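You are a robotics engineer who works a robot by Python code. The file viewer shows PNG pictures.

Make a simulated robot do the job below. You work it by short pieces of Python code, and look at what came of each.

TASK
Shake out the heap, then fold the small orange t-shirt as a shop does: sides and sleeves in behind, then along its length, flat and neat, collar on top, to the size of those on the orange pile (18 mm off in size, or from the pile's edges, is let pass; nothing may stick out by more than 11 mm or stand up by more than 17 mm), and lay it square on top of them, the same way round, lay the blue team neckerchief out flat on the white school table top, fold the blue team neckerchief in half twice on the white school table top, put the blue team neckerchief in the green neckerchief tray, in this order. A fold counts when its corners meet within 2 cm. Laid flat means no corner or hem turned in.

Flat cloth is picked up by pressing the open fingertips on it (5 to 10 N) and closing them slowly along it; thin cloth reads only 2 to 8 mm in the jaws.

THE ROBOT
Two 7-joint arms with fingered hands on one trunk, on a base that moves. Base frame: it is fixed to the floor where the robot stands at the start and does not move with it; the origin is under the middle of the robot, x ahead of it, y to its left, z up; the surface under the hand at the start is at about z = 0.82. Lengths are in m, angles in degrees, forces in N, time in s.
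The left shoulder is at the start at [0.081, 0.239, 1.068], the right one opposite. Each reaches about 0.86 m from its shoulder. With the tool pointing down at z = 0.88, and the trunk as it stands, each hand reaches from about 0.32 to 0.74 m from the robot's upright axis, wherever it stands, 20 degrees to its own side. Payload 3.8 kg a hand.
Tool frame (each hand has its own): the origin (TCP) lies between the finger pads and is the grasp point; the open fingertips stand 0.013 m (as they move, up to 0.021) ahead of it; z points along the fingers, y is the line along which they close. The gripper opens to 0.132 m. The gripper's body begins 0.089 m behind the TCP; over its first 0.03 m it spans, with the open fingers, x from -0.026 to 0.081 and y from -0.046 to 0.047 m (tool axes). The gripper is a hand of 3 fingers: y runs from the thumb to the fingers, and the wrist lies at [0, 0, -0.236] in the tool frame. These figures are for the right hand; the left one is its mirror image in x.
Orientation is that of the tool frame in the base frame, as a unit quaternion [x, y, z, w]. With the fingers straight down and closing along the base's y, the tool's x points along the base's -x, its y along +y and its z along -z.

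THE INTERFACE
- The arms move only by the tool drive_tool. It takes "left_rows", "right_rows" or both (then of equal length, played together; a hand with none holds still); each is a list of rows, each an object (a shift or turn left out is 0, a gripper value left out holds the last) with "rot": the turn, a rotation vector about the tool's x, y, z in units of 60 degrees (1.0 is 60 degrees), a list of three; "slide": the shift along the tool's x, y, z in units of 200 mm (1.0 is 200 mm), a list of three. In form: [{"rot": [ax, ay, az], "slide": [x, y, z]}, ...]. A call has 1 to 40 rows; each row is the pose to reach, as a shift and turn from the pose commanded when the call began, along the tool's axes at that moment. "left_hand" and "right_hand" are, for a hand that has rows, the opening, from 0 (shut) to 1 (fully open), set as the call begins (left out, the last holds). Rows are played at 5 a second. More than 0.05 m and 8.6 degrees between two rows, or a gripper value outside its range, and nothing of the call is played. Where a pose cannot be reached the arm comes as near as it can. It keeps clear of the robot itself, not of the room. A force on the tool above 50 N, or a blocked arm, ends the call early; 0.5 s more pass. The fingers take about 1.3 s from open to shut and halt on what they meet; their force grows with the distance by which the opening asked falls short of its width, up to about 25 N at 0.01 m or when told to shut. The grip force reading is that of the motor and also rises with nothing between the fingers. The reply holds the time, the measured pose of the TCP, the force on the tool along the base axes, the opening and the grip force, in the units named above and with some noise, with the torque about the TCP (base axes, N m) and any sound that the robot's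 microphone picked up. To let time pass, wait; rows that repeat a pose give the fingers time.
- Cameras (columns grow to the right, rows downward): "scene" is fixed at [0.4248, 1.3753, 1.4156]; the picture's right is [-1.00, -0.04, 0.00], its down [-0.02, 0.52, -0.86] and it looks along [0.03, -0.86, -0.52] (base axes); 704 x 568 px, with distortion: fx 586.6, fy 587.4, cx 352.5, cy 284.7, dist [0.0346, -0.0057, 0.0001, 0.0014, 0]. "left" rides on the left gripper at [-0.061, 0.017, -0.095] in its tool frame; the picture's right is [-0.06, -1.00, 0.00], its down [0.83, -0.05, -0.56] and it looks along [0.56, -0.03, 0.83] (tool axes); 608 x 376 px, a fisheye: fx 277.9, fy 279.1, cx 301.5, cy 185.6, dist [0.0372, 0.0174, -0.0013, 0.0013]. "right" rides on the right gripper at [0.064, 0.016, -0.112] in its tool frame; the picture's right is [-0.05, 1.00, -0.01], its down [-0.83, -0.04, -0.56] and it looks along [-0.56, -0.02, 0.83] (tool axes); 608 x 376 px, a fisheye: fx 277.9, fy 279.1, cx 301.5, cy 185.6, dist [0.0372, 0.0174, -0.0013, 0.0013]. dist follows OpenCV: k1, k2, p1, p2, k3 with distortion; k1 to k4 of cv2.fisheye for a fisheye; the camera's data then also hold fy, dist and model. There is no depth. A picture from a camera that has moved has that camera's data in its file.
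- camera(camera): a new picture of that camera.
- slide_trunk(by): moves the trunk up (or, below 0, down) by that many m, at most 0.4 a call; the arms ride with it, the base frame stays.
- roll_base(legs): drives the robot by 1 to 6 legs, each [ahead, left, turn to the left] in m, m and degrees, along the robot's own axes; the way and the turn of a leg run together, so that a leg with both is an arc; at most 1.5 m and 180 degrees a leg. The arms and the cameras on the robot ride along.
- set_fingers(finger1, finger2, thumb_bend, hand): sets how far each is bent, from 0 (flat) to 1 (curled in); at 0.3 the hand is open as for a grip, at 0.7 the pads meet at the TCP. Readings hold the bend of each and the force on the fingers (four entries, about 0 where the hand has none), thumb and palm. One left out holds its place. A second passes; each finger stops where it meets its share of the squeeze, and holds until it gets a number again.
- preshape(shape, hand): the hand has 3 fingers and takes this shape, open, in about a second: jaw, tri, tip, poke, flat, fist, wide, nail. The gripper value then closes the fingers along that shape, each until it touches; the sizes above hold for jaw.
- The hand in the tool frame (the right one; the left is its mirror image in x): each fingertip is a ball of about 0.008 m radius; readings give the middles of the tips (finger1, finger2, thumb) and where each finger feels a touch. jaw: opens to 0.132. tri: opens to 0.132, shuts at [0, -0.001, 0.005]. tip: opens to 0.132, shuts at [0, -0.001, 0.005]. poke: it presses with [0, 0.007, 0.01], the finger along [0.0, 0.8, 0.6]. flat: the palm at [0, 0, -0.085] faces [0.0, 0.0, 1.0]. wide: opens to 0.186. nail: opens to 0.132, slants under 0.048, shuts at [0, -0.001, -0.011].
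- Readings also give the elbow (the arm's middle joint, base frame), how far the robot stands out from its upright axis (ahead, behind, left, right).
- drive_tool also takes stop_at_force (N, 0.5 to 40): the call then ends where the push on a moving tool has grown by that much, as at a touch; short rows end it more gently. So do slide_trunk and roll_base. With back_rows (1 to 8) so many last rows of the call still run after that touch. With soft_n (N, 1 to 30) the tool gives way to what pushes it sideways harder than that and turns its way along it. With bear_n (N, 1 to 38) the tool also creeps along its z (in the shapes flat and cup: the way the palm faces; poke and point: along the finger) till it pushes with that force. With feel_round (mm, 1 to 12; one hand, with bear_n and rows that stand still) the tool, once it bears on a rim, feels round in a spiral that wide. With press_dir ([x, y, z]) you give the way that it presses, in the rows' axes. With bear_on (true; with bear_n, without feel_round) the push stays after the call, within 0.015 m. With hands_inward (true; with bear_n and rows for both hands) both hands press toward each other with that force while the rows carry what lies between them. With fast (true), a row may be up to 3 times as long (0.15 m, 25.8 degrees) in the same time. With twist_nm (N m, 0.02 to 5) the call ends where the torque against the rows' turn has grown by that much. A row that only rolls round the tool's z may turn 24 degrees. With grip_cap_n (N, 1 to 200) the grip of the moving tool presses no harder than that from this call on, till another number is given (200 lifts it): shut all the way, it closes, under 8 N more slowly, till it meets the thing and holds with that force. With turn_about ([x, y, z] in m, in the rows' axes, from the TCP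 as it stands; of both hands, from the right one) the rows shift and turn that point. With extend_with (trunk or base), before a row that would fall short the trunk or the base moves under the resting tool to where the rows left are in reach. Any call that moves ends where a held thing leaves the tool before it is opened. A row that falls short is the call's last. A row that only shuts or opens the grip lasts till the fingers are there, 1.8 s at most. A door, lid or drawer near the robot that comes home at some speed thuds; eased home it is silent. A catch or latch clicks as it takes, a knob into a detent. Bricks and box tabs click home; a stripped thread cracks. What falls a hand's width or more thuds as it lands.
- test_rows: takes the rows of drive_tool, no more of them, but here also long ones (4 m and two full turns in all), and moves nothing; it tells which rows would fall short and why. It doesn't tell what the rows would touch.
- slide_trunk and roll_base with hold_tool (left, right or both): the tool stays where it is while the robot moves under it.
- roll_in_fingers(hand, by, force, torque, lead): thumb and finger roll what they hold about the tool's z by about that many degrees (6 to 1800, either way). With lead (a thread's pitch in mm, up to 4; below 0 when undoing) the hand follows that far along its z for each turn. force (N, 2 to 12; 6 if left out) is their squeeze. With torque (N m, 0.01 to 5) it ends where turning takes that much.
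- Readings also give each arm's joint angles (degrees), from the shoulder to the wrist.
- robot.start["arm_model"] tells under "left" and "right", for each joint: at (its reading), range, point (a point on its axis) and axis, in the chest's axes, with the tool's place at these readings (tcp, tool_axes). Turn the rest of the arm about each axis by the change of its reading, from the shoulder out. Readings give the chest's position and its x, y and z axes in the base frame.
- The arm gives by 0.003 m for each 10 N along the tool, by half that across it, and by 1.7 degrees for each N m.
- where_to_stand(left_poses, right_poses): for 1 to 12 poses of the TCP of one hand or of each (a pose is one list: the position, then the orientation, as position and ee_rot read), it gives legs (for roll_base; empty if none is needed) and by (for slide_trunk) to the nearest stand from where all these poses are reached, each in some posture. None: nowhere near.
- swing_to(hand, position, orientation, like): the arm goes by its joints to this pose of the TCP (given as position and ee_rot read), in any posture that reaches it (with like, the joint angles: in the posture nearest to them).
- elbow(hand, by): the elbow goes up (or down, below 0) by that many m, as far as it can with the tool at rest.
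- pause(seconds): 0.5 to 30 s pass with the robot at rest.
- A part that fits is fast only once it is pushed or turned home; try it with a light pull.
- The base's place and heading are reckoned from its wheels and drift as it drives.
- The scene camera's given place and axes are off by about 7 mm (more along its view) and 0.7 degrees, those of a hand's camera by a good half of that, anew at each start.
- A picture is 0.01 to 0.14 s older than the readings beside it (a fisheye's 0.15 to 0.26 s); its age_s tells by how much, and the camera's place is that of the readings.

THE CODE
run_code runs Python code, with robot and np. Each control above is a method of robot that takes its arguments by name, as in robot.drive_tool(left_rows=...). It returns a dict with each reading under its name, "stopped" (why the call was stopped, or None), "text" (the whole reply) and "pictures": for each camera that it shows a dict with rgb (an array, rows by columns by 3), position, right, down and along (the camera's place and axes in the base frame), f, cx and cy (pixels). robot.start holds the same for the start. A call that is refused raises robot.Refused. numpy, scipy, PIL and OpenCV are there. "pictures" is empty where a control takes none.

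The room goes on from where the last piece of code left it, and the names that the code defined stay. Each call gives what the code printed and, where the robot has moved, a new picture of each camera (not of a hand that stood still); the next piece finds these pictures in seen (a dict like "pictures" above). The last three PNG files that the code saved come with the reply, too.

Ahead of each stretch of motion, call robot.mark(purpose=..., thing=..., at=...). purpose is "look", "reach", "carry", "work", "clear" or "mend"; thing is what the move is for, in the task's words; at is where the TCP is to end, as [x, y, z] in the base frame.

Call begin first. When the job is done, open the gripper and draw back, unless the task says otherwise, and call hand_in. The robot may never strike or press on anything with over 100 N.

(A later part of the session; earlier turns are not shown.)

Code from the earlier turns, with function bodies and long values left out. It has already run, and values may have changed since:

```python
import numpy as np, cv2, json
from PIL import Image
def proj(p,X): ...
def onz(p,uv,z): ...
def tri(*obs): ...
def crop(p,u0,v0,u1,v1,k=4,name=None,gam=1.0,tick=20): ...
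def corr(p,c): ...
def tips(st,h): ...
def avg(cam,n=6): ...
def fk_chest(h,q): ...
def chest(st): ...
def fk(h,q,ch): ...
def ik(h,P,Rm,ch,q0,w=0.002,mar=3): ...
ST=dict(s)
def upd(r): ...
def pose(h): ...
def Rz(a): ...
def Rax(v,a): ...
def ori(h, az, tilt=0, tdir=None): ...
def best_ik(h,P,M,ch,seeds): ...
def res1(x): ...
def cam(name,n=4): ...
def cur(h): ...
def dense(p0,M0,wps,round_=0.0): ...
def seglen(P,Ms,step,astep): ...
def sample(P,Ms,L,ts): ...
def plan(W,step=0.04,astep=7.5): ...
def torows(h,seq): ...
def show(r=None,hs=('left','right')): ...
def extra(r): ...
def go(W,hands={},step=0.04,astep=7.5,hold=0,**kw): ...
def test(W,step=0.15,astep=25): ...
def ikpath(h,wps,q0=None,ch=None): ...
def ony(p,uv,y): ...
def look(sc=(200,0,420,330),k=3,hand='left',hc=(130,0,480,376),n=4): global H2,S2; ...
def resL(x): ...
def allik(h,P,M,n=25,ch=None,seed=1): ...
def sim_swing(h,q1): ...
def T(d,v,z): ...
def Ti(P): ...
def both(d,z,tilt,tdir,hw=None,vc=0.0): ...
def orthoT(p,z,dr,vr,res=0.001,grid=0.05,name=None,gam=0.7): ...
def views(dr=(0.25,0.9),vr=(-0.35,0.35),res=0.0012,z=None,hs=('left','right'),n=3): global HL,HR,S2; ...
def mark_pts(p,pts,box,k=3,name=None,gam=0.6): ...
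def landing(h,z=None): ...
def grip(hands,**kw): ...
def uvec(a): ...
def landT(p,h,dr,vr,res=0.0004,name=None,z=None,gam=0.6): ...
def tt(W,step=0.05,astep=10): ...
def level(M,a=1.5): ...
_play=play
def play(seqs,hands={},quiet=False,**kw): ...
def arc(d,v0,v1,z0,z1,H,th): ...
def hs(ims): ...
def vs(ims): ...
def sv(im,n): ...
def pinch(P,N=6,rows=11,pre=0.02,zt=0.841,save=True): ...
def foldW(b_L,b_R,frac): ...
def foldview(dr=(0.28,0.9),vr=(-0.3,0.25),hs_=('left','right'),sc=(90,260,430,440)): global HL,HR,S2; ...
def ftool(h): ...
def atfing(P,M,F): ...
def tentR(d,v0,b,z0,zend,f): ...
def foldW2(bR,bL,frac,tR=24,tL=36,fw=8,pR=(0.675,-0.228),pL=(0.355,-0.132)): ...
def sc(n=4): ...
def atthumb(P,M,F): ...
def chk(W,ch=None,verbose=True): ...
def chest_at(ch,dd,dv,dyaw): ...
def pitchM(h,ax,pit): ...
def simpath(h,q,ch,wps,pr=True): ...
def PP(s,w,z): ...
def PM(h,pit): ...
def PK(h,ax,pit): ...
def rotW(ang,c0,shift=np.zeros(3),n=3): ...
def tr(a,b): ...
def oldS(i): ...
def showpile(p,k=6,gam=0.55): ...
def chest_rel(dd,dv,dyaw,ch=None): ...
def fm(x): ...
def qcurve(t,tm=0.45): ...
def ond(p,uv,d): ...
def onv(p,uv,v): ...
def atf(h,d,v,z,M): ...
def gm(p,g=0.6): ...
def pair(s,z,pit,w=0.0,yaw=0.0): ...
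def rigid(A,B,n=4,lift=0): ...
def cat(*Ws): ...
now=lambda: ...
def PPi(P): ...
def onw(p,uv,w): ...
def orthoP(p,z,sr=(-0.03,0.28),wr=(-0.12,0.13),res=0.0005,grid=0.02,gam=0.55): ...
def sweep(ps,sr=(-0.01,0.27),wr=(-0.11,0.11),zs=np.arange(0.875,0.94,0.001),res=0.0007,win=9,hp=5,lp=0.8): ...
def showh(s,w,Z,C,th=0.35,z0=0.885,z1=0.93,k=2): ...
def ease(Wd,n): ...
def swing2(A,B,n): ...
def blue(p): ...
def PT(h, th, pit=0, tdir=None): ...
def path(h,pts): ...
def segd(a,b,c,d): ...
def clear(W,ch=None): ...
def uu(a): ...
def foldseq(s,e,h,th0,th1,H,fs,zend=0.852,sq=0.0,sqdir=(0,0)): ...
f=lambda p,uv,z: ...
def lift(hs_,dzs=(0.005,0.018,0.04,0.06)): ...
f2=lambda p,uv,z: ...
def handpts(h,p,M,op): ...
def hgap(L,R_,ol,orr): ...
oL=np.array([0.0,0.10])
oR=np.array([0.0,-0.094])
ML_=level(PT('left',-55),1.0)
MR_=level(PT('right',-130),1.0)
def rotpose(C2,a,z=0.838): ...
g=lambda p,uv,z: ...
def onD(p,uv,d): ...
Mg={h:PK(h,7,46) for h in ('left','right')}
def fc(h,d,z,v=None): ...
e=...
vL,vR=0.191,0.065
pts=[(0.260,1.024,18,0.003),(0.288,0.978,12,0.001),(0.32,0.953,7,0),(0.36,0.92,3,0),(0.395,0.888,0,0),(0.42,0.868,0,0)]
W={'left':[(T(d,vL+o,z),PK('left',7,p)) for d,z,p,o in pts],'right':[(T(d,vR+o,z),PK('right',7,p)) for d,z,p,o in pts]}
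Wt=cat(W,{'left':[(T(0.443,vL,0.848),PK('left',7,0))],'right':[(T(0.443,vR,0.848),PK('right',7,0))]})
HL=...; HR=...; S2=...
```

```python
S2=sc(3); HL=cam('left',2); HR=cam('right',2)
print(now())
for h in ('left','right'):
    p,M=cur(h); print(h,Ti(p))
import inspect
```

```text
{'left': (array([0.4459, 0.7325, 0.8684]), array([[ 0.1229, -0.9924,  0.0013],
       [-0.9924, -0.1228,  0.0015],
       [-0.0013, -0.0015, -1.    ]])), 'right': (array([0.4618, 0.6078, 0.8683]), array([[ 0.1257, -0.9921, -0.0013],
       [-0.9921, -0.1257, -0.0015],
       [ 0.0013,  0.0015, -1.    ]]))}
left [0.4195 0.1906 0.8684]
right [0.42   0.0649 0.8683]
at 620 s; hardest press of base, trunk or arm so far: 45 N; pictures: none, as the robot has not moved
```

```python
c=proj(S2,T(0.38,0.12,0.83)); print(c)
u,v=np.array(c).ravel()[:2].astype(int)
crop(S2,u-110,v-90,u+110,v+70,5,'a.png',0.7)
Image.fromarray(cv2.resize((255*(HL['rgb']/255.)**0.7).astype(np.uint8),None,fx=2,fy=2,interpolation=cv2.INTER_CUBIC)).save('b.png')
Image.fromarray(cv2.resize((255*(HR['rgb']/255.)**0.7).astype(np.uint8),None,fx=2,fy=2,interpolation=cv2.INTER_CUBIC)).save('c.png')
```

```text
[[373.8196 379.5223]]
at 620 s; hardest press of base, trunk or arm so far: 45 N; pictures: a.png, b.png, c.png
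```

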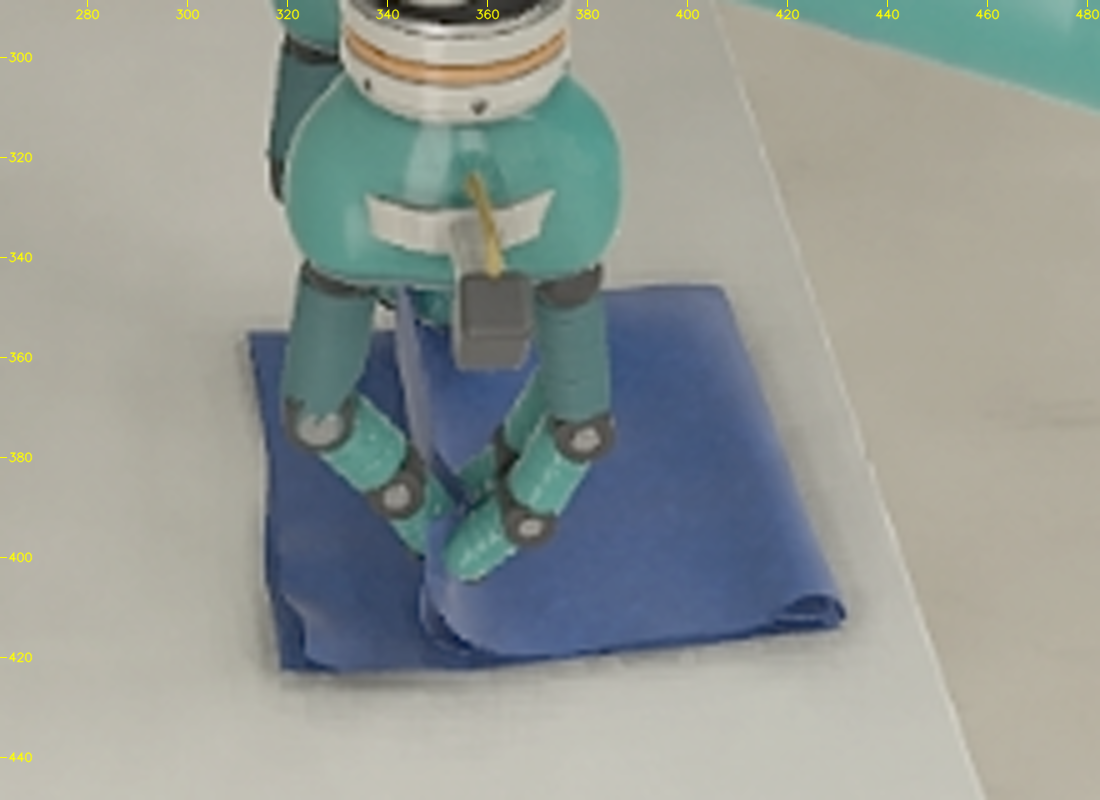

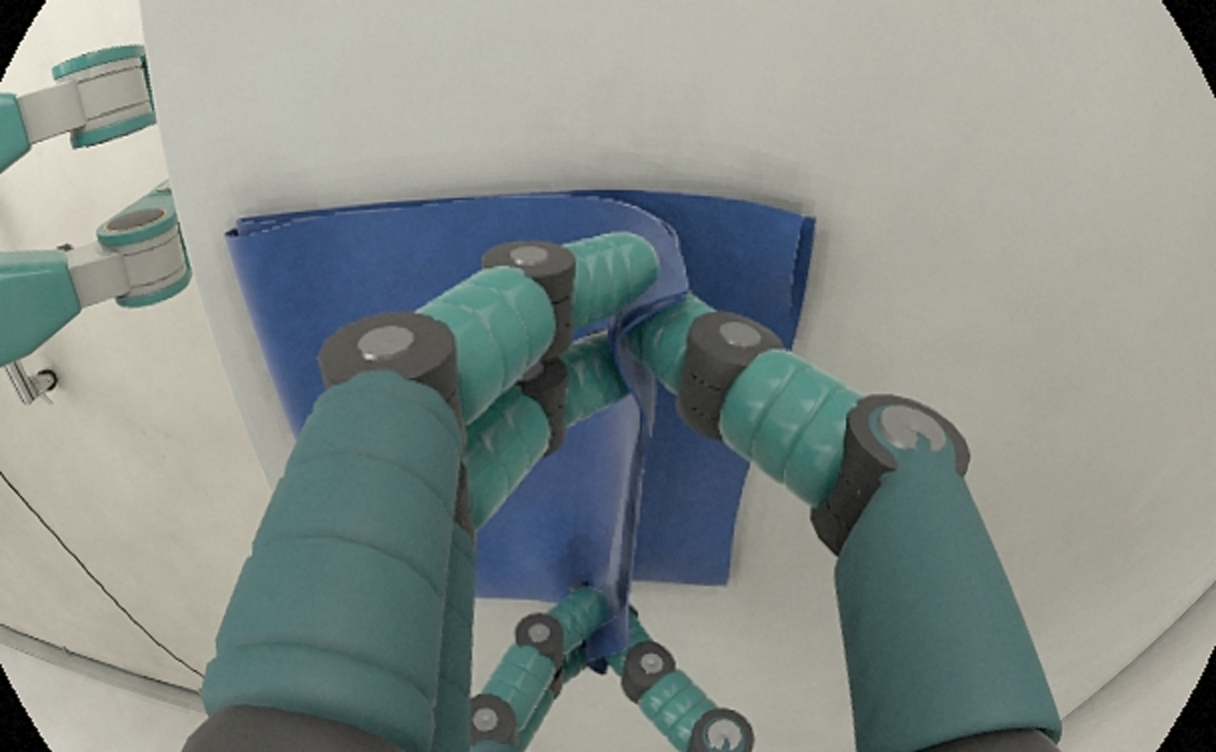

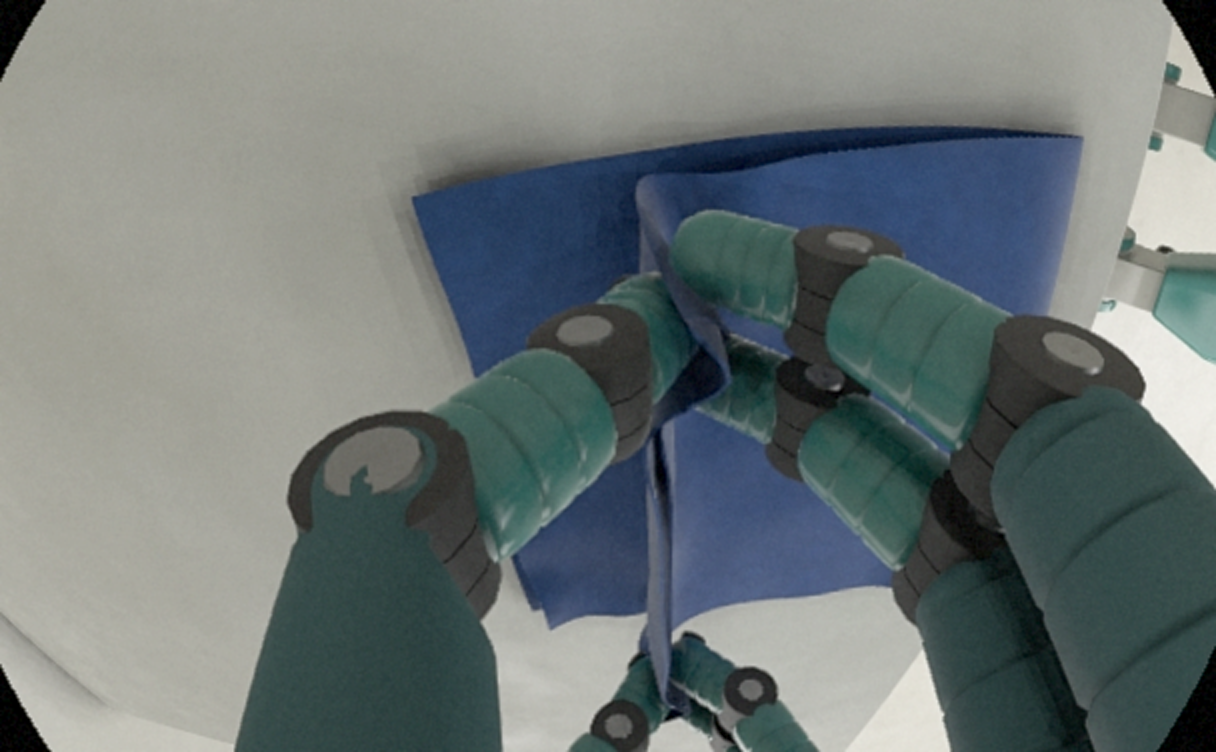

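```python
ML=PK('left',7,0); MR=PK('right',7,0)
W={'left':[(T(0.432,0.192,0.861),ML),(T(0.443,0.192,0.852),ML)],'right':[(T(0.433,0.066,0.861),MR),(T(0.444,0.067,0.853),MR)]}
if chk(W):
    robot.mark(purpose='work',thing='blue team neckerchief',at=list(T(0.443,0.13,0.852)))
    r=go(W,step=0.008)
S2=sc(3); HL=cam('left',2); HR=cam('right',2)
crop(S2,u-110,v-90,u+110,v+70,5,'a.png',0.7)
def big(p,n,g_=0.7): Image.fromarray(cv2.resize((255*(p['rgb']/255.)**g_).astype(np.uint8),None,fx=2,fy=2,interpolation=cv2.INTER_CUBIC)).save(n)
big(HL,'b.png');big(HR,'c.png')
```

```text
left ok margins [ 50.  43.  64.  20.  83.  26. 145.] q4max 22 |q6|min 89 elbow zmin 1.088 err 0.0 end [120.  20. -83.  22. -81.  89.  27.]
right ok margins [53. 47. 75. 29. 76. 23. 25.] q4max 31 |q6|min 92 elbow zmin 1.081 err 0.0 end [ 117.   24.  -72.   31.   88.  -92. -147.]
  > left joints allow a turn about the tool's z of: [200.0, -140.0]
  > right joints allow a turn about the tool's z of: [320.0, -20.0]
  > hardest press of base, trunk or arm so far: 45 N
  > stops so far: 1
left [0.4694 0.7374 0.8514] z [ 0. -0. -1.] y [-0.99 -0.12 -0.  ] w 0.0 gf 15.3 F [0.1, -1.0, -0.1] q [120.2, 20.0, -83.2, 23.2, -81.3, 88.9, 27.6]
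right [0.4859 0.6135 0.853 ] z [-0.  0. -1.] y [-0.99 -0.13 -0.  ] w 0.0 gf 15.1 F [1.1, 2.2, 0.9] q [116.8, 24.2, -71.8, 30.2, 87.8, -91.8, -147.9]
at 621 s; hardest press of base, trunk or arm so far: 45 N; pictures: scene, right, left, a.png, b.png, c.png
```

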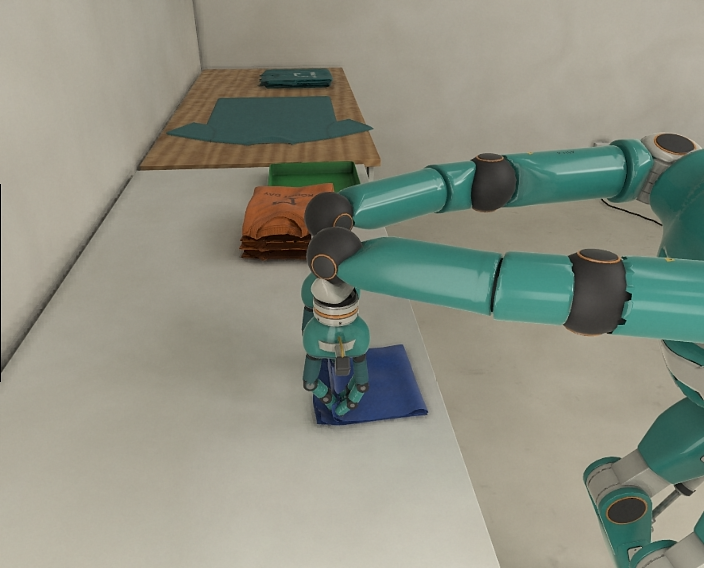

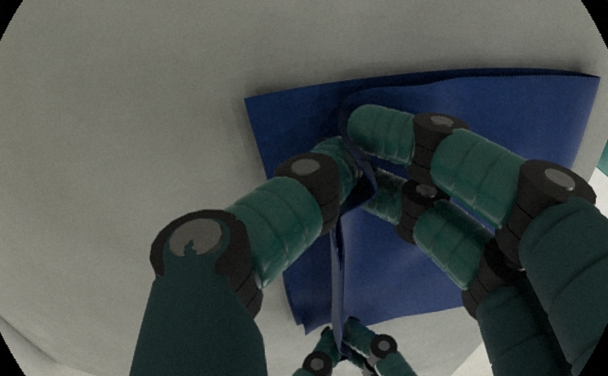

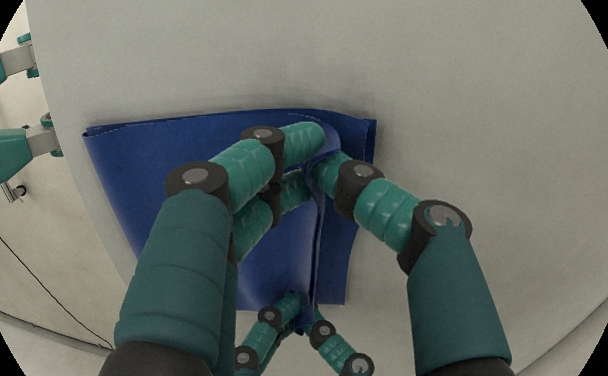

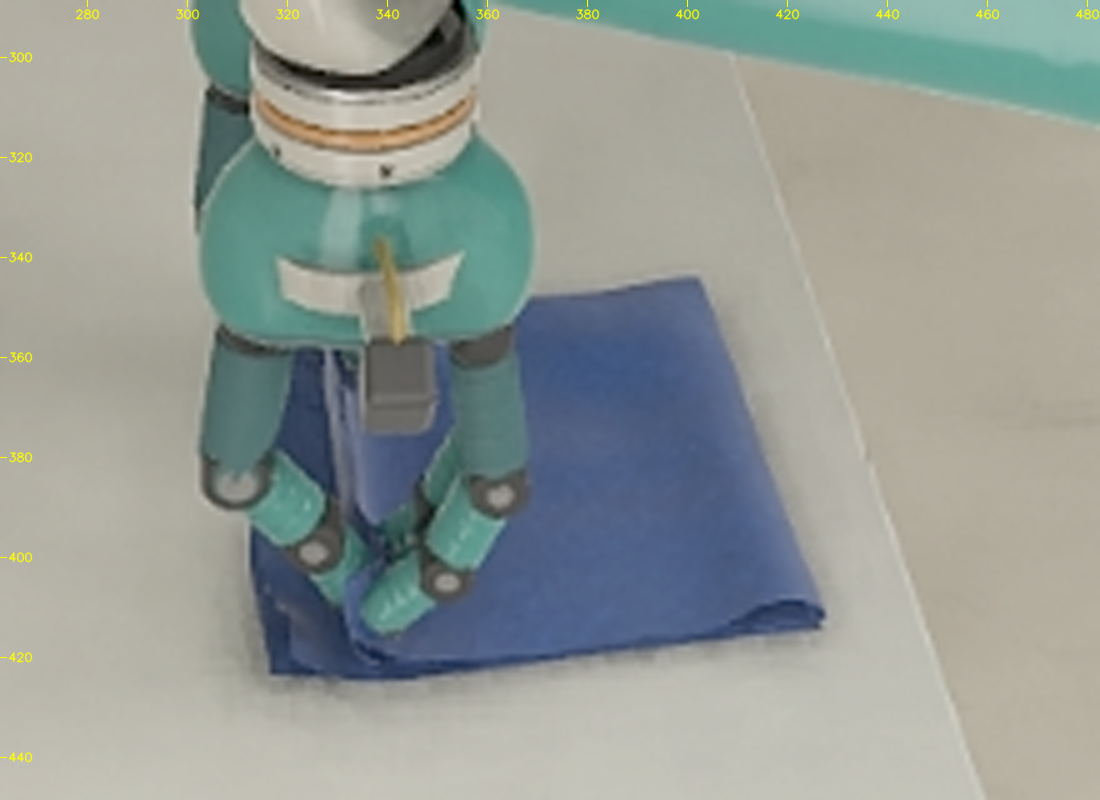

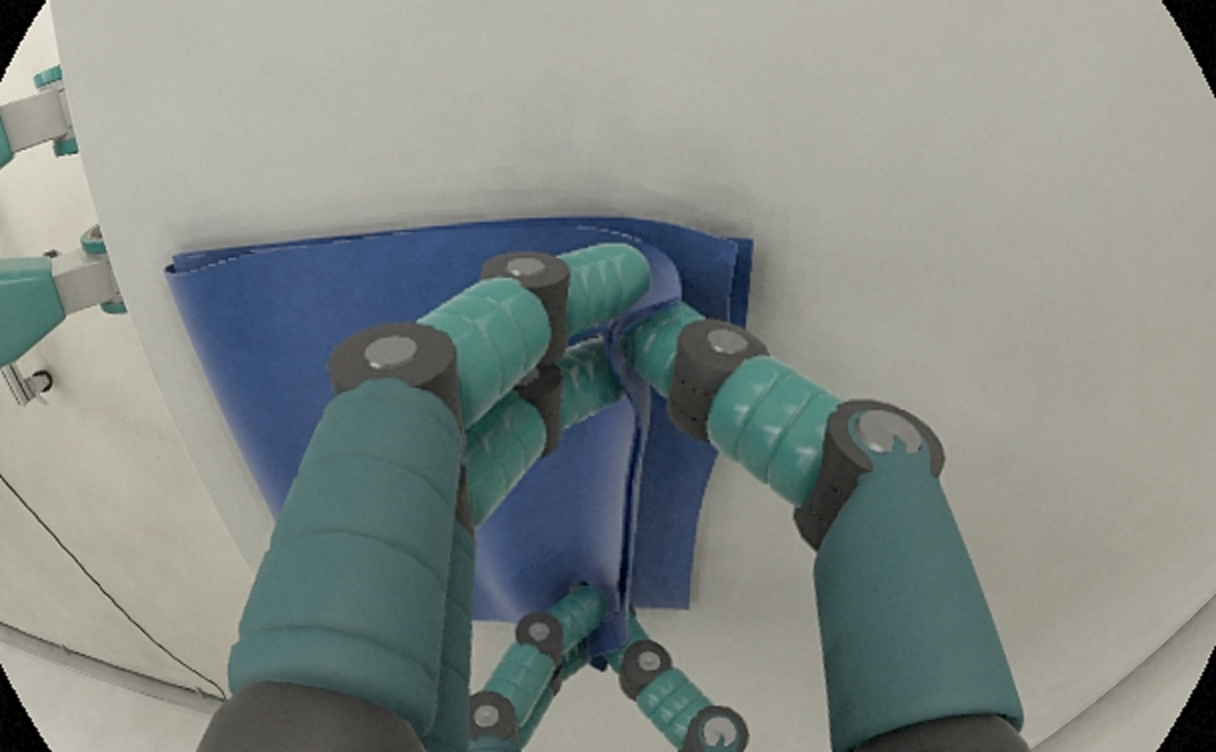

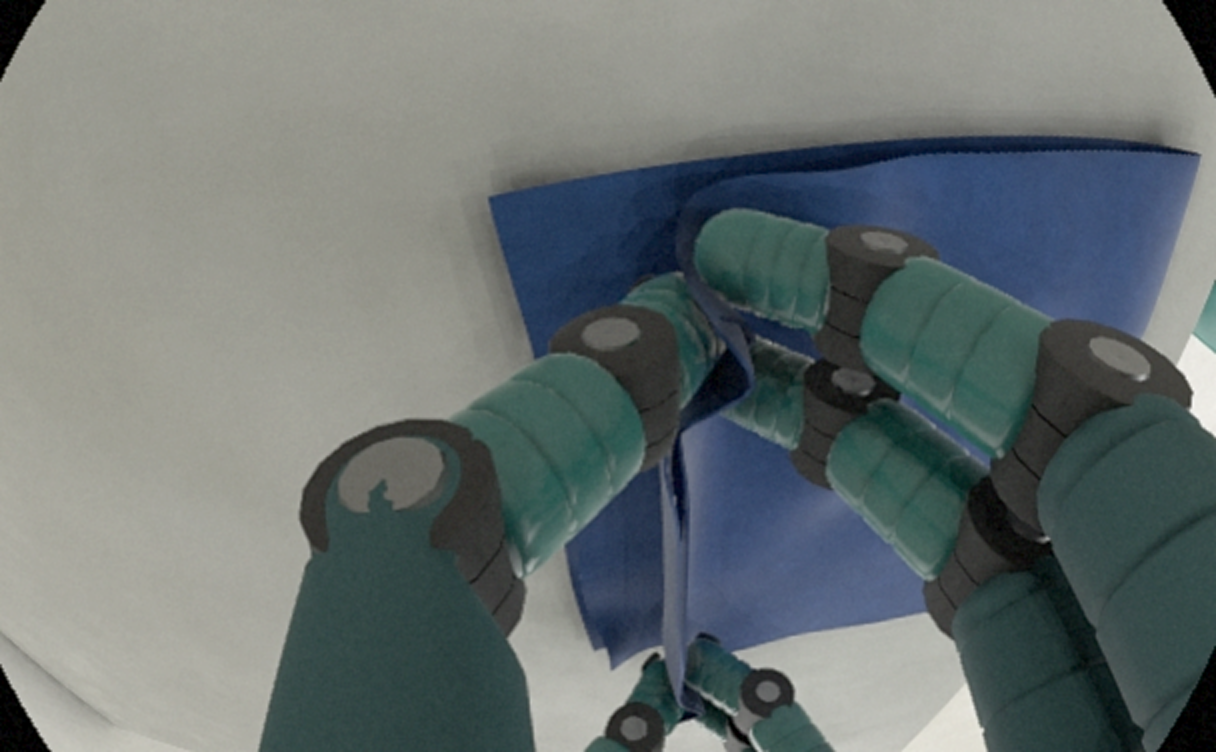

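```python
W={'left':[(T(0.444,0.192,0.853),PK('left',7,0)),(T(0.449,0.192,0.855),PK('left',7,3)),(T(0.457,0.192,0.857),PK('left',7,6)),(T(0.464,0.192,0.860),PK('left',7,9)),(T(0.466,0.194,0.875),PK('left',7,10)),(T(0.455,0.197,0.90),PK('left',7,8))],
   'right':[(T(0.445,0.067,0.854),PK('right',7,0)),(T(0.450,0.067,0.856),PK('right',7,3)),(T(0.458,0.067,0.858),PK('right',7,6)),(T(0.465,0.067,0.861),PK('right',7,9)),(T(0.467,0.065,0.876),PK('right',7,10)),(T(0.456,0.062,0.90),PK('right',7,8))]}
if chk(W):
    robot.mark(purpose='clear',thing='blue team neckerchief',at=list(T(0.455,0.13,0.90)))
    r=play(W,{'left':0.055,'right':0.055},grip_cap_n=200)
S2=sc(3); HL=cam('left',2); HR=cam('right',2)
crop(S2,u-110,v-90,u+110,v+70,5,'a.png',0.7)
big(HL,'b.png');big(HR,'c.png')
```

```text
left ok margins [ 46.  48.  63.  33.  78.  30. 135.] q4max 42 |q6|min 81 elbow zmin 1.096 err 0.0 end [124.  30. -83.  42. -84.  85.  37.]
right ok margins [51. 52. 75. 38. 79. 25. 30.] q4max 46 |q6|min 86 elbow zmin 1.083 err 0.0 end [ 119.   32.  -72.   46.   85.  -90. -140.]
  > left joints allow a turn about the tool's z of: [210.0, -130.0]
  > right joints allow a turn about the tool's z of: [310.0, -30.0]
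  > hardest press of base, trunk or arm so far: 45 N
  > stops so far: 1
left [0.4809 0.7435 0.9006] z [ 0.14  0.01 -0.99] y [-0.98 -0.12 -0.14] w 0.0544 gf 0.0 F [0.3, 0.1, -0.1] q [123.5, 30.0, -83.5, 41.6, -83.6, 84.7, 37.2]
right [0.4981 0.609  0.9   ] z [ 0.14  0.01 -0.99] y [-0.98 -0.12 -0.14] w 0.0548 gf 0.1 F [1.3, 0.8, 0.1] q [119.2, 32.5, -73.1, 46.1, 86.1, -89.1, -138.9]
at 623 s; hardest press of base, trunk or arm so far: 45 N; pictures: scene, right, left, a.png, b.png, c.png
```

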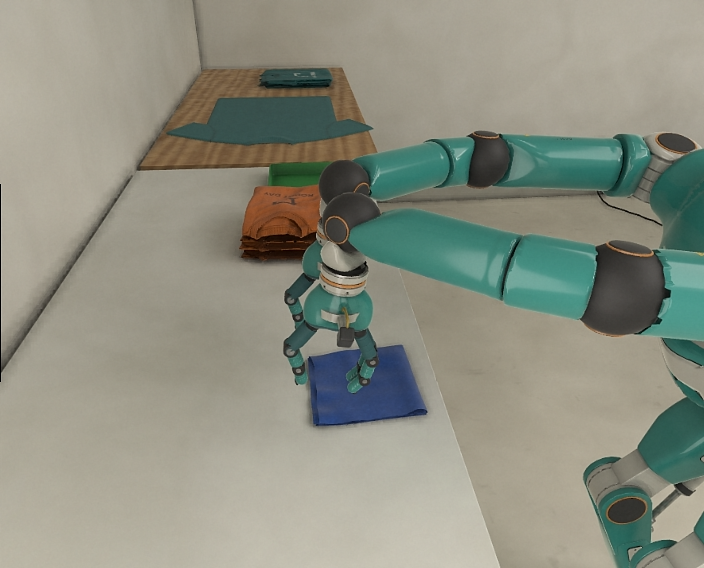

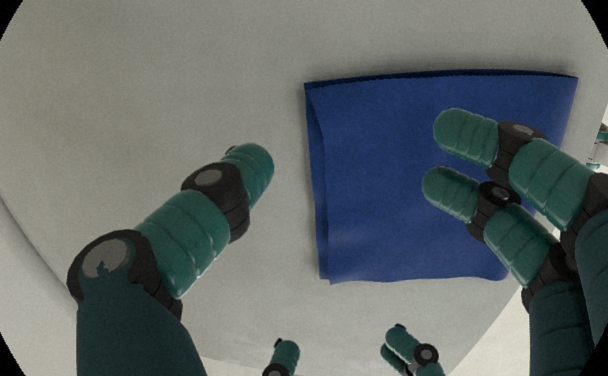

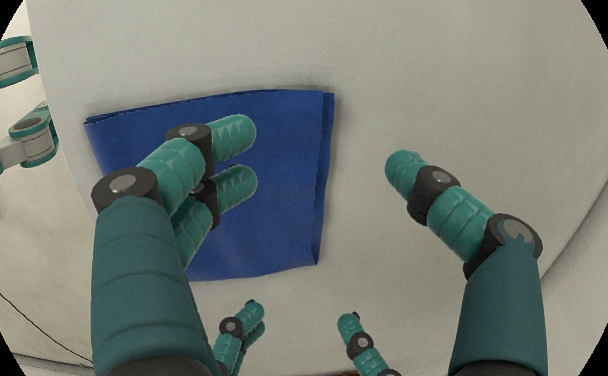

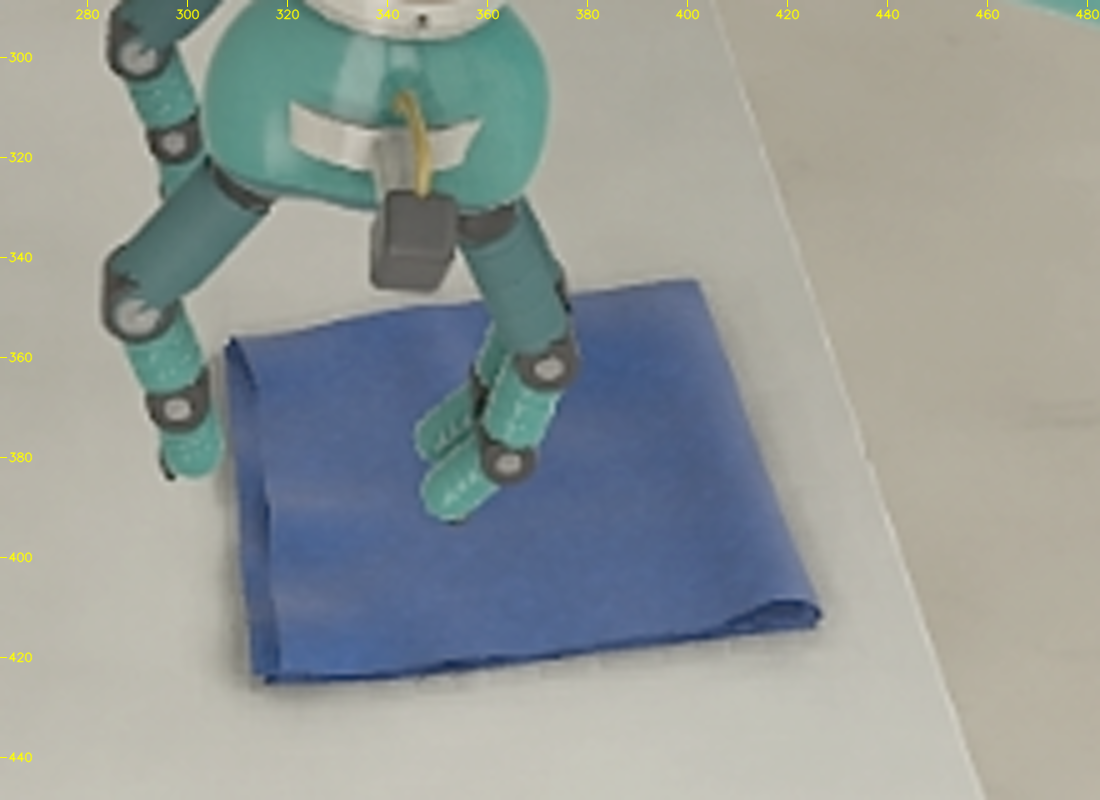

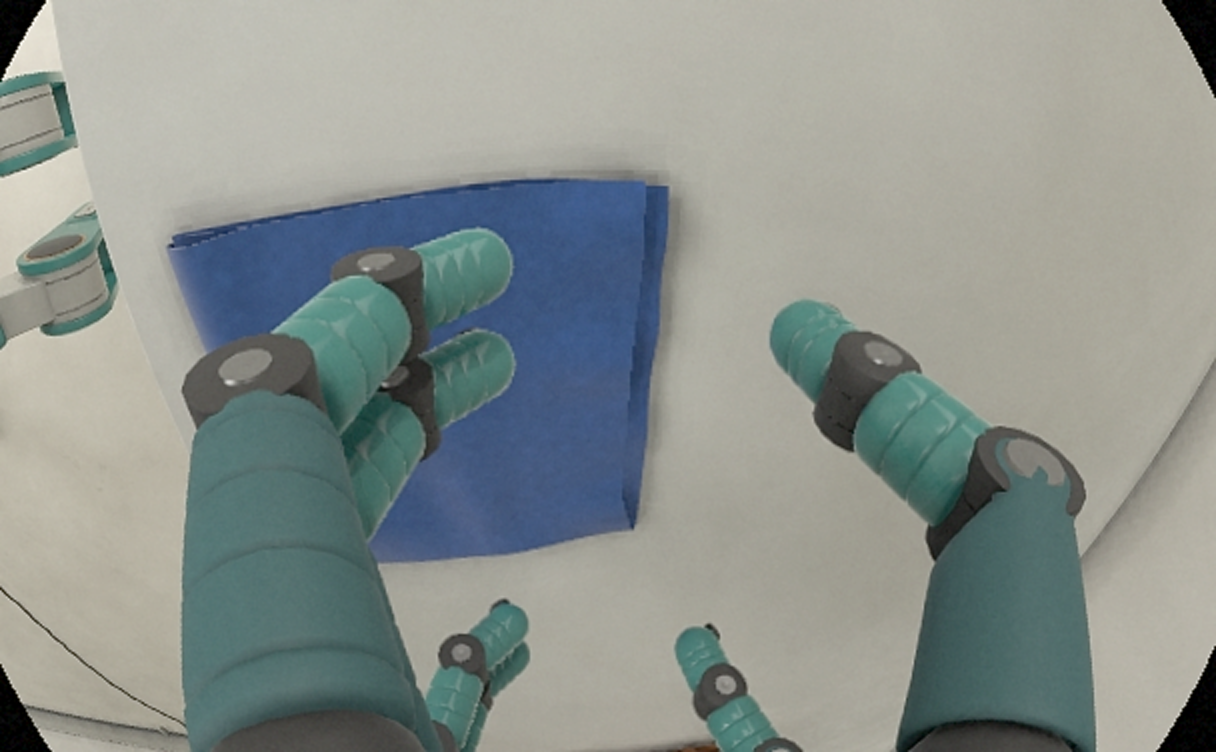

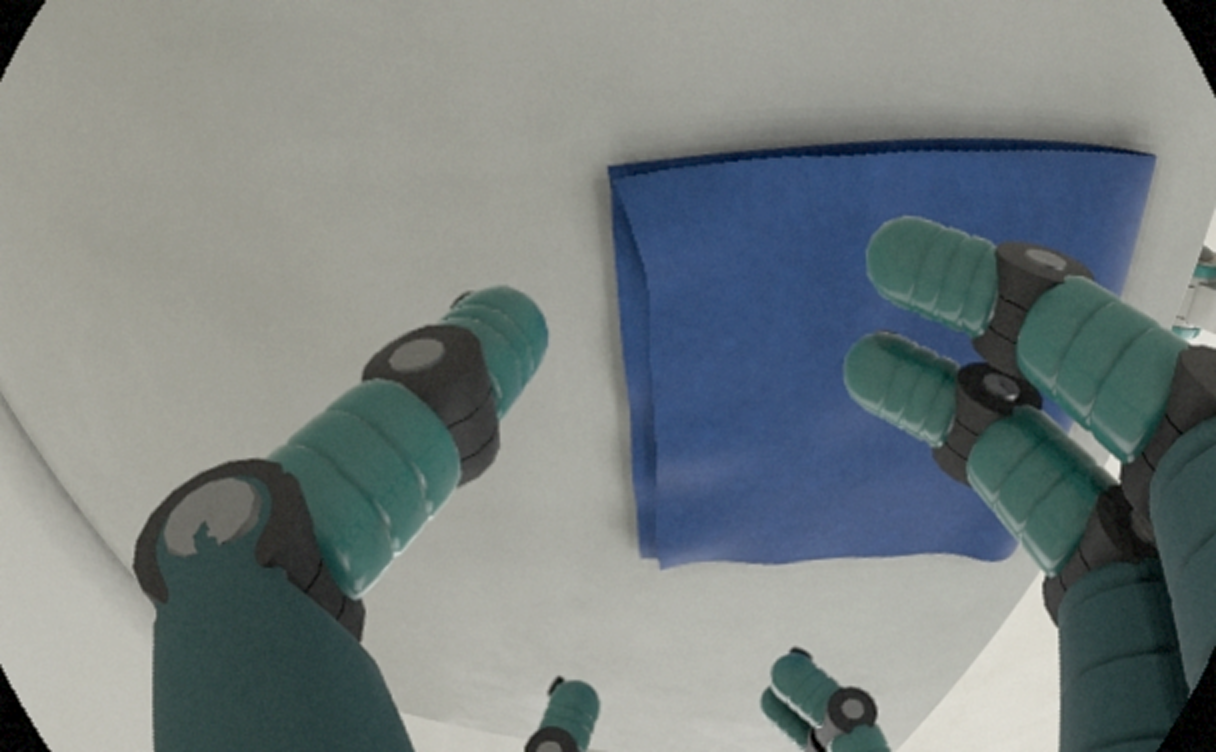

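```python
a=crop(HL,290,75,350,135,9,None,0.5,10); b=crop(HR,290,65,350,125,9,None,0.5,10); c=crop(S2,305,405,335,435,18,None,0.5,10)
sv(hs([a,b,c]),'a.png')
oa=orthoT(HL,0.828,(0.26,0.52),(0.0,0.25),0.0005,0.02,gam=0.6)
ob=orthoT(HR,0.828,(0.26,0.52),(0.0,0.25),0.0005,0.02,gam=0.6)
oc=orthoT(S2,0.828,(0.26,0.52),(0.0,0.25),0.0005,0.02,gam=0.6)
sv(hs([oa,ob,oc]),'b.png')
print(oL,oR,ML_,MR_,Mg)
```

```text
[0.  0.1] [ 0.    -0.094] [[-0.7431 -0.669  -0.0117]
 [-0.6691  0.743   0.013 ]
 [ 0.      0.0175 -0.9998]] [[-0.8387  0.5446  0.0095]
 [ 0.5446  0.8385  0.0146]
 [ 0.      0.0175 -0.9998]] {'left': array([[ 0.1219, -0.6895,  0.714 ],
       [-0.9925, -0.0847,  0.0877],
       [ 0.    , -0.7193, -0.6947]]), 'right': array([[ 0.1219, -0.6895,  0.714 ],
       [-0.9925, -0.0847,  0.0877],
       [-0.    , -0.7193, -0.6947]])}
at 623 s; hardest press of base, trunk or arm so far: 45 N; pictures: a.png, b.png
```

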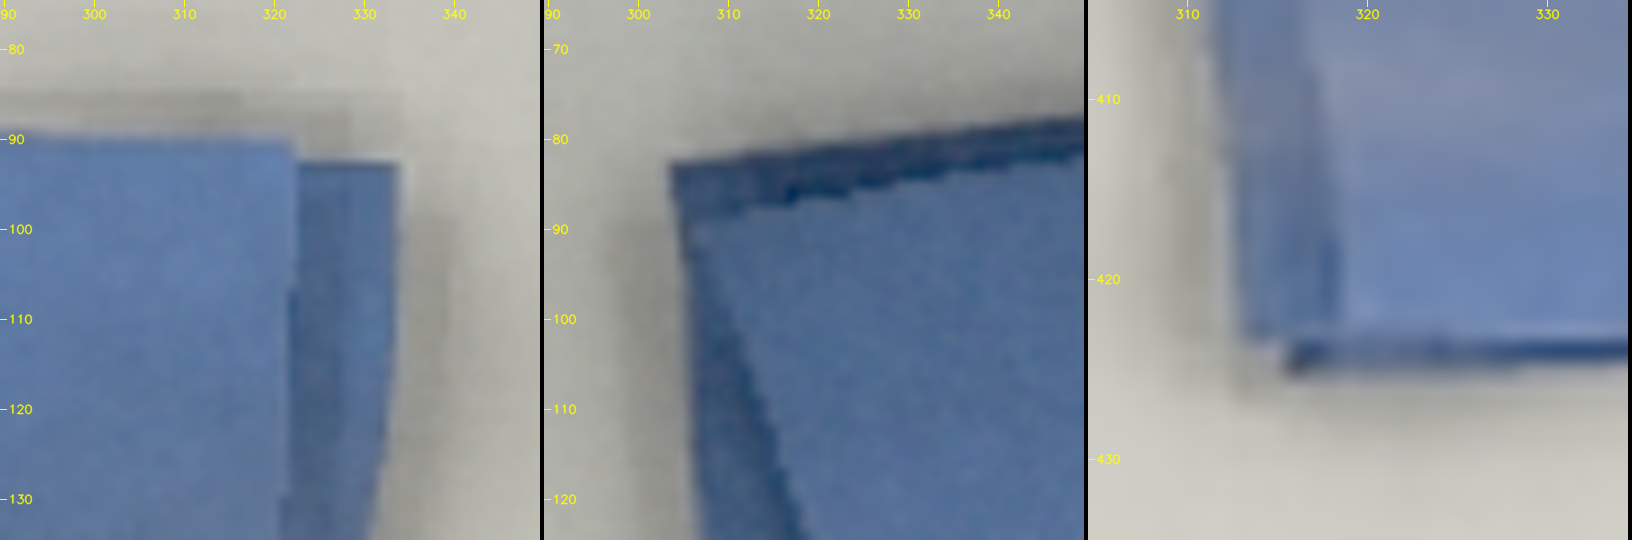

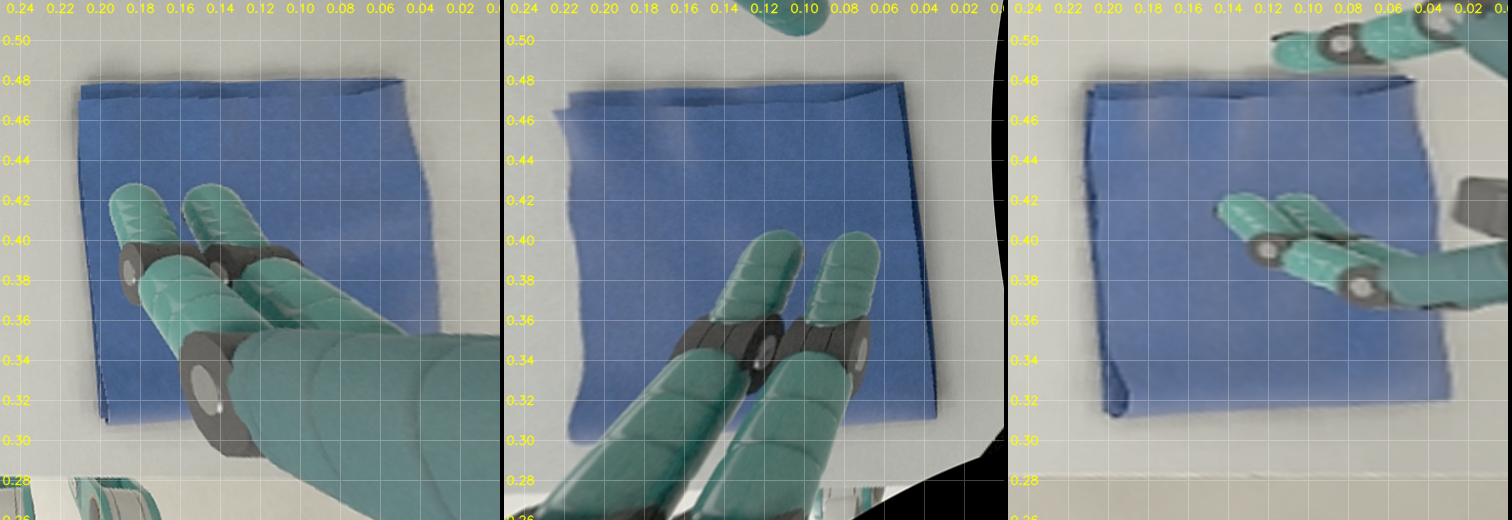

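```python
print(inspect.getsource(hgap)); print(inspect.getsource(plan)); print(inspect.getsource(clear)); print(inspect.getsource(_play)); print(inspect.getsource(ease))
C0=np.array([0.405,0.124])
M0=PT('left',-90+1.0)
W={'left':[(T(0.445,0.19,0.915),PT('left',-25,4,0)),(T(0.415,0.145,0.895),PT('left',-75)),(T(*C0,0.862),M0)],
   'right':[(T(0.41,0.0,0.92),PK('right',7,14)),(T(0.32,-0.06,0.915),PK('right',7,26)),(T(0.27,-0.07,0.90),PK('right',7,34))]}
print(chk(W))
q=plan(W,0.03,7.5); print(len(q['left']))
print([round(float(np.min(hgap(a,b,True,True))),3) for a,b in zip(q['left'],q['right'])])
qq=np.array(ST['left_joint angles'],float);c=chest(ST)
for p_,M_ in q['left']+[(T(*C0,0.838),PT('left',a)) for a in range(-89,91,10)]+[(T(d_,0.124,0.838),PT('left',90)) for d_ in (0.38,0.35,0.32,0.30)]:
    qq,e,a=ik('left',np.array(p_),M_,c,qq)
print(qq.round(0),e,a)
```

```text
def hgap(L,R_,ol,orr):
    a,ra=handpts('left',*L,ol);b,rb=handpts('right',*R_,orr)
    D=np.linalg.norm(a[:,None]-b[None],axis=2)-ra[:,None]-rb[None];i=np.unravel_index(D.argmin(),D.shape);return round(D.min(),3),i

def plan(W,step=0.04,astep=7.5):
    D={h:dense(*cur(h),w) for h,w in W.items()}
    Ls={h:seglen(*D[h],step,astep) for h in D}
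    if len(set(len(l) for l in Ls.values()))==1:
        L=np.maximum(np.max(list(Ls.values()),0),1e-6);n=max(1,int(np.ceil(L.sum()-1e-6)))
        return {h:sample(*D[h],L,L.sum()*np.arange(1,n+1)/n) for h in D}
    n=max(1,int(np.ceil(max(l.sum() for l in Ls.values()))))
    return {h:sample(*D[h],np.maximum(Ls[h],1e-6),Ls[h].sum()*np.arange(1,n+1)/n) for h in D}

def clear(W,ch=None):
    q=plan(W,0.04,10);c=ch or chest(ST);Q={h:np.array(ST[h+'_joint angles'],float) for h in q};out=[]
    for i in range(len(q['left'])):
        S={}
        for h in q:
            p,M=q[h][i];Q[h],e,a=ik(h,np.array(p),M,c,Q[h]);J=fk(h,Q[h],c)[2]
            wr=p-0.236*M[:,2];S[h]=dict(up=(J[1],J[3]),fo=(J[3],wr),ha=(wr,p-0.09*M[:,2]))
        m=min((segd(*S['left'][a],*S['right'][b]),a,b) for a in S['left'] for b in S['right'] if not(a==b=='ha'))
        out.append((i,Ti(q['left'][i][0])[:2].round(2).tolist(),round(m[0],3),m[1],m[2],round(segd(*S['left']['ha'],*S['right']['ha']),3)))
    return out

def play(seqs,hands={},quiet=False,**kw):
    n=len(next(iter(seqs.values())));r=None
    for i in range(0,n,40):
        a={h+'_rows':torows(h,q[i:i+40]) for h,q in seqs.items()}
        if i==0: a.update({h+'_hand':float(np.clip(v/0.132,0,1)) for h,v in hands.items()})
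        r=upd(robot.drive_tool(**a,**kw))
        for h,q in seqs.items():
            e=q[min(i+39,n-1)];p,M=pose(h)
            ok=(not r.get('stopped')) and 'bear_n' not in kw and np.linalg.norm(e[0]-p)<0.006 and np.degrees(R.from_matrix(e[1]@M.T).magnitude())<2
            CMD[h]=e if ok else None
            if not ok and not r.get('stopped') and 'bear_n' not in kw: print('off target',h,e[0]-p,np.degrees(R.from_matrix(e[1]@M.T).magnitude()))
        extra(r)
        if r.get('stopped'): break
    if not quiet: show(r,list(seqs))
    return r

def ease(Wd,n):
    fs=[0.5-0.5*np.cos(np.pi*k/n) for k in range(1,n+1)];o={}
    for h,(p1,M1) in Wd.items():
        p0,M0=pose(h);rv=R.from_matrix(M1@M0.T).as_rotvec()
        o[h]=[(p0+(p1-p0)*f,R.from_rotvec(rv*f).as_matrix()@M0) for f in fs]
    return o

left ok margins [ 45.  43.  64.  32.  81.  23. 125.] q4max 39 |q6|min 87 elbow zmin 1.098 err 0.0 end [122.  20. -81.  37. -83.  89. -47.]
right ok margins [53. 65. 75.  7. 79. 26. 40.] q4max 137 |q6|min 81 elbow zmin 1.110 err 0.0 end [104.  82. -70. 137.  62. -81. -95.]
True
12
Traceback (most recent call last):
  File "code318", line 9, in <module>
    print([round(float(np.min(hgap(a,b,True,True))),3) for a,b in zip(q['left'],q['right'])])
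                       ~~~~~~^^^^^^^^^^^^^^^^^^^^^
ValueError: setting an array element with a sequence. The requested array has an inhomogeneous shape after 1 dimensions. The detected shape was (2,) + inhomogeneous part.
at 623 s; hardest press of base, trunk or arm so far: 45 N; pictures: scene
```

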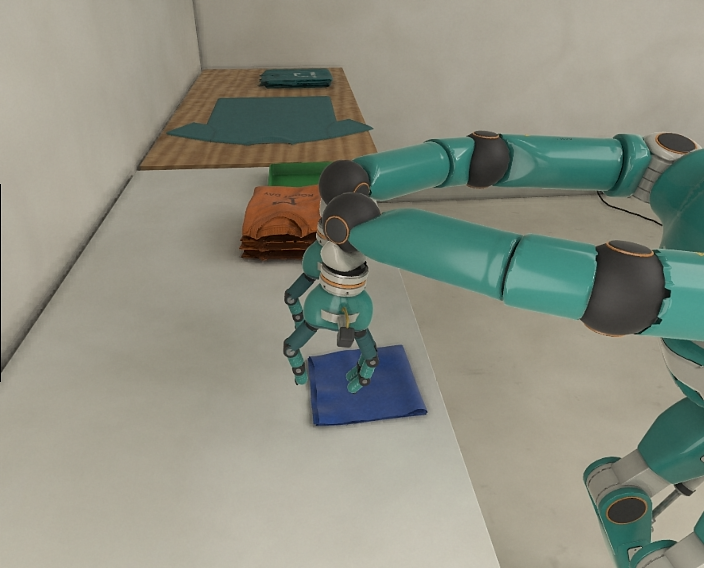

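```python
W={'left':[(T(0.445,0.19,0.915),PT('left',-25,4,0)),(T(0.415,0.145,0.895),PT('left',-75)),(T(*C0,0.862),M0)],
   'right':[(T(0.41,0.0,0.92),PK('right',7,12)),(T(0.335,-0.06,0.915),PK('right',7,18)),(T(0.30,-0.07,0.90),PK('right',7,22))]}
print(chk(W))
q=plan(W,0.03,7.5); print(len(q['left']))
print([hgap(a,b,0.11,0.055)[0] for a,b in zip(q['left'],q['right'])])
print([hgap((T(*C0,0.838),PT('left',a)),q['right'][-1],0.11,0.055)[0] for a in range(-89,91,20)], hgap((T(0.30,0.124,0.838),PT('left',90)),q['right'][-1],0.11,0.055)[0])
qq=np.array(ST['left_joint angles'],float);c=chest(ST)
for p_,M_ in q['left']+[(T(*C0,0.838),PT('left',a)) for a in range(-89,91,10)]+[(T(d_,0.124,0.838),PT('left',90)) for d_ in (0.38,0.35,0.32,0.30)]:
    qq,e,a=ik('left',np.array(p_),M_,c,qq)
print(qq.round(0),e,a)
```

```text
left ok margins [ 45.  43.  64.  32.  81.  23. 125.] q4max 39 |q6|min 87 elbow zmin 1.098 err 0.0 end [122.  20. -81.  37. -83.  89. -47.]
right ok margins [52. 64. 75. 24. 78. 26. 39.] q4max 120 |q6|min 82 elbow zmin 1.110 err 0.0 end [ 107.   77.  -69.  120.   78.  -82. -109.]
True
12
[np.float64(0.08), np.float64(0.099), np.float64(0.119), np.float64(0.132), np.float64(0.126), np.float64(0.12), np.float64(0.115), np.float64(0.11), np.float64(0.107), np.float64(0.103), np.float64(0.098), np.float64(0.096)]
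[np.float64(0.102), np.float64(0.128), np.float64(0.152), np.float64(0.158), np.float64(0.158), np.float64(0.136), np.float64(0.114), np.float64(0.094), np.float64(0.091)] 0.065
[121.  36. -87.  81. -81.  81. 159.] 1.1784002778278841e-06 0.00045884544560102894
at 623 s; hardest press of base, trunk or arm so far: 45 N; pictures: scene
```

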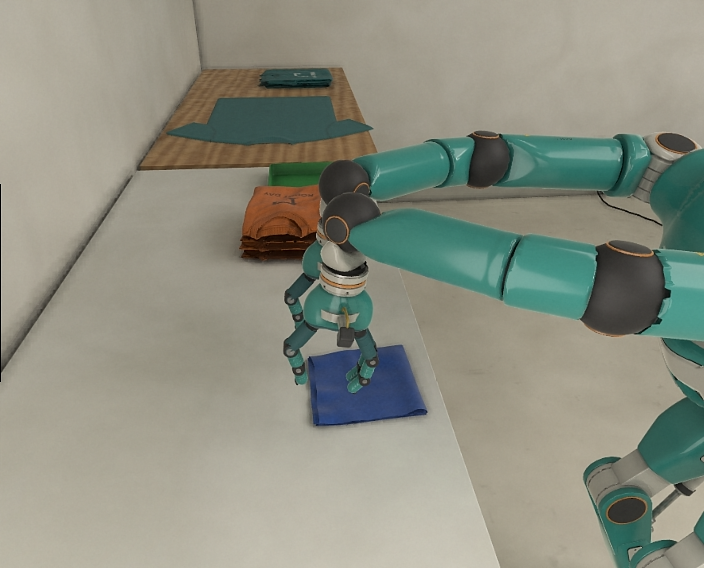

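```python
robot.mark(purpose='reach',thing='blue team neckerchief',at=list(T(*C0,0.862)))
r=go(W,{'left':0.108},step=0.03)
S2=sc(3); HL=cam('left',2); HR=cam('right',2)
print(np.array(ST['left_fingertips']), [Ti(t).round(4) for t in tips(ST,'left')])
crop(S2,u-110,v-90,u+110,v+70,5,'a.png',0.7)
sv(hs([landT(HL,'left',(0.26,0.52),(0.0,0.25),0.0005,z=0.829),landT(HR,'left',(0.26,0.52),(0.0,0.25),0.0005,z=0.829)]),'b.png')
```

```text
> left joints allow a turn about the tool's z of: [120.0, -220.0]
  > right joints allow a turn about the tool's z of: [280.0, -60.0]
  > hardest press of base, trunk or arm so far: 45 N
  > stops so far: 1
left [0.4394 0.6645 0.8608] z [-0.    0.01 -1.  ] y [-0.13  0.99  0.01] w 0.105 gf 0.1 F [0.5, -0.1, 0.3] q [121.5, 19.8, -81.3, 37.3, -82.8, 89.3, -47.0]
right [0.3587 0.4592 0.8999] z [ 0.37  0.05 -0.93] y [-0.92 -0.11 -0.37] w 0.0548 gf 0.1 F [1.1, 0.5, 0.4] q [107.3, 77.5, -69.7, 120.3, 78.2, -80.9, -108.8]
[[-0.0119  0.0615  0.0045]
 [ 0.0116  0.062   0.0056]
 [ 0.0003 -0.0634  0.0043]] [array([0.4159, 0.1856, 0.8567]), array([0.3924, 0.1858, 0.8556]), array([0.4052, 0.0605, 0.8561])]
at 626 s; hardest press of base, trunk or arm so far: 45 N; pictures: scene, right, left, a.png, b.png
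```

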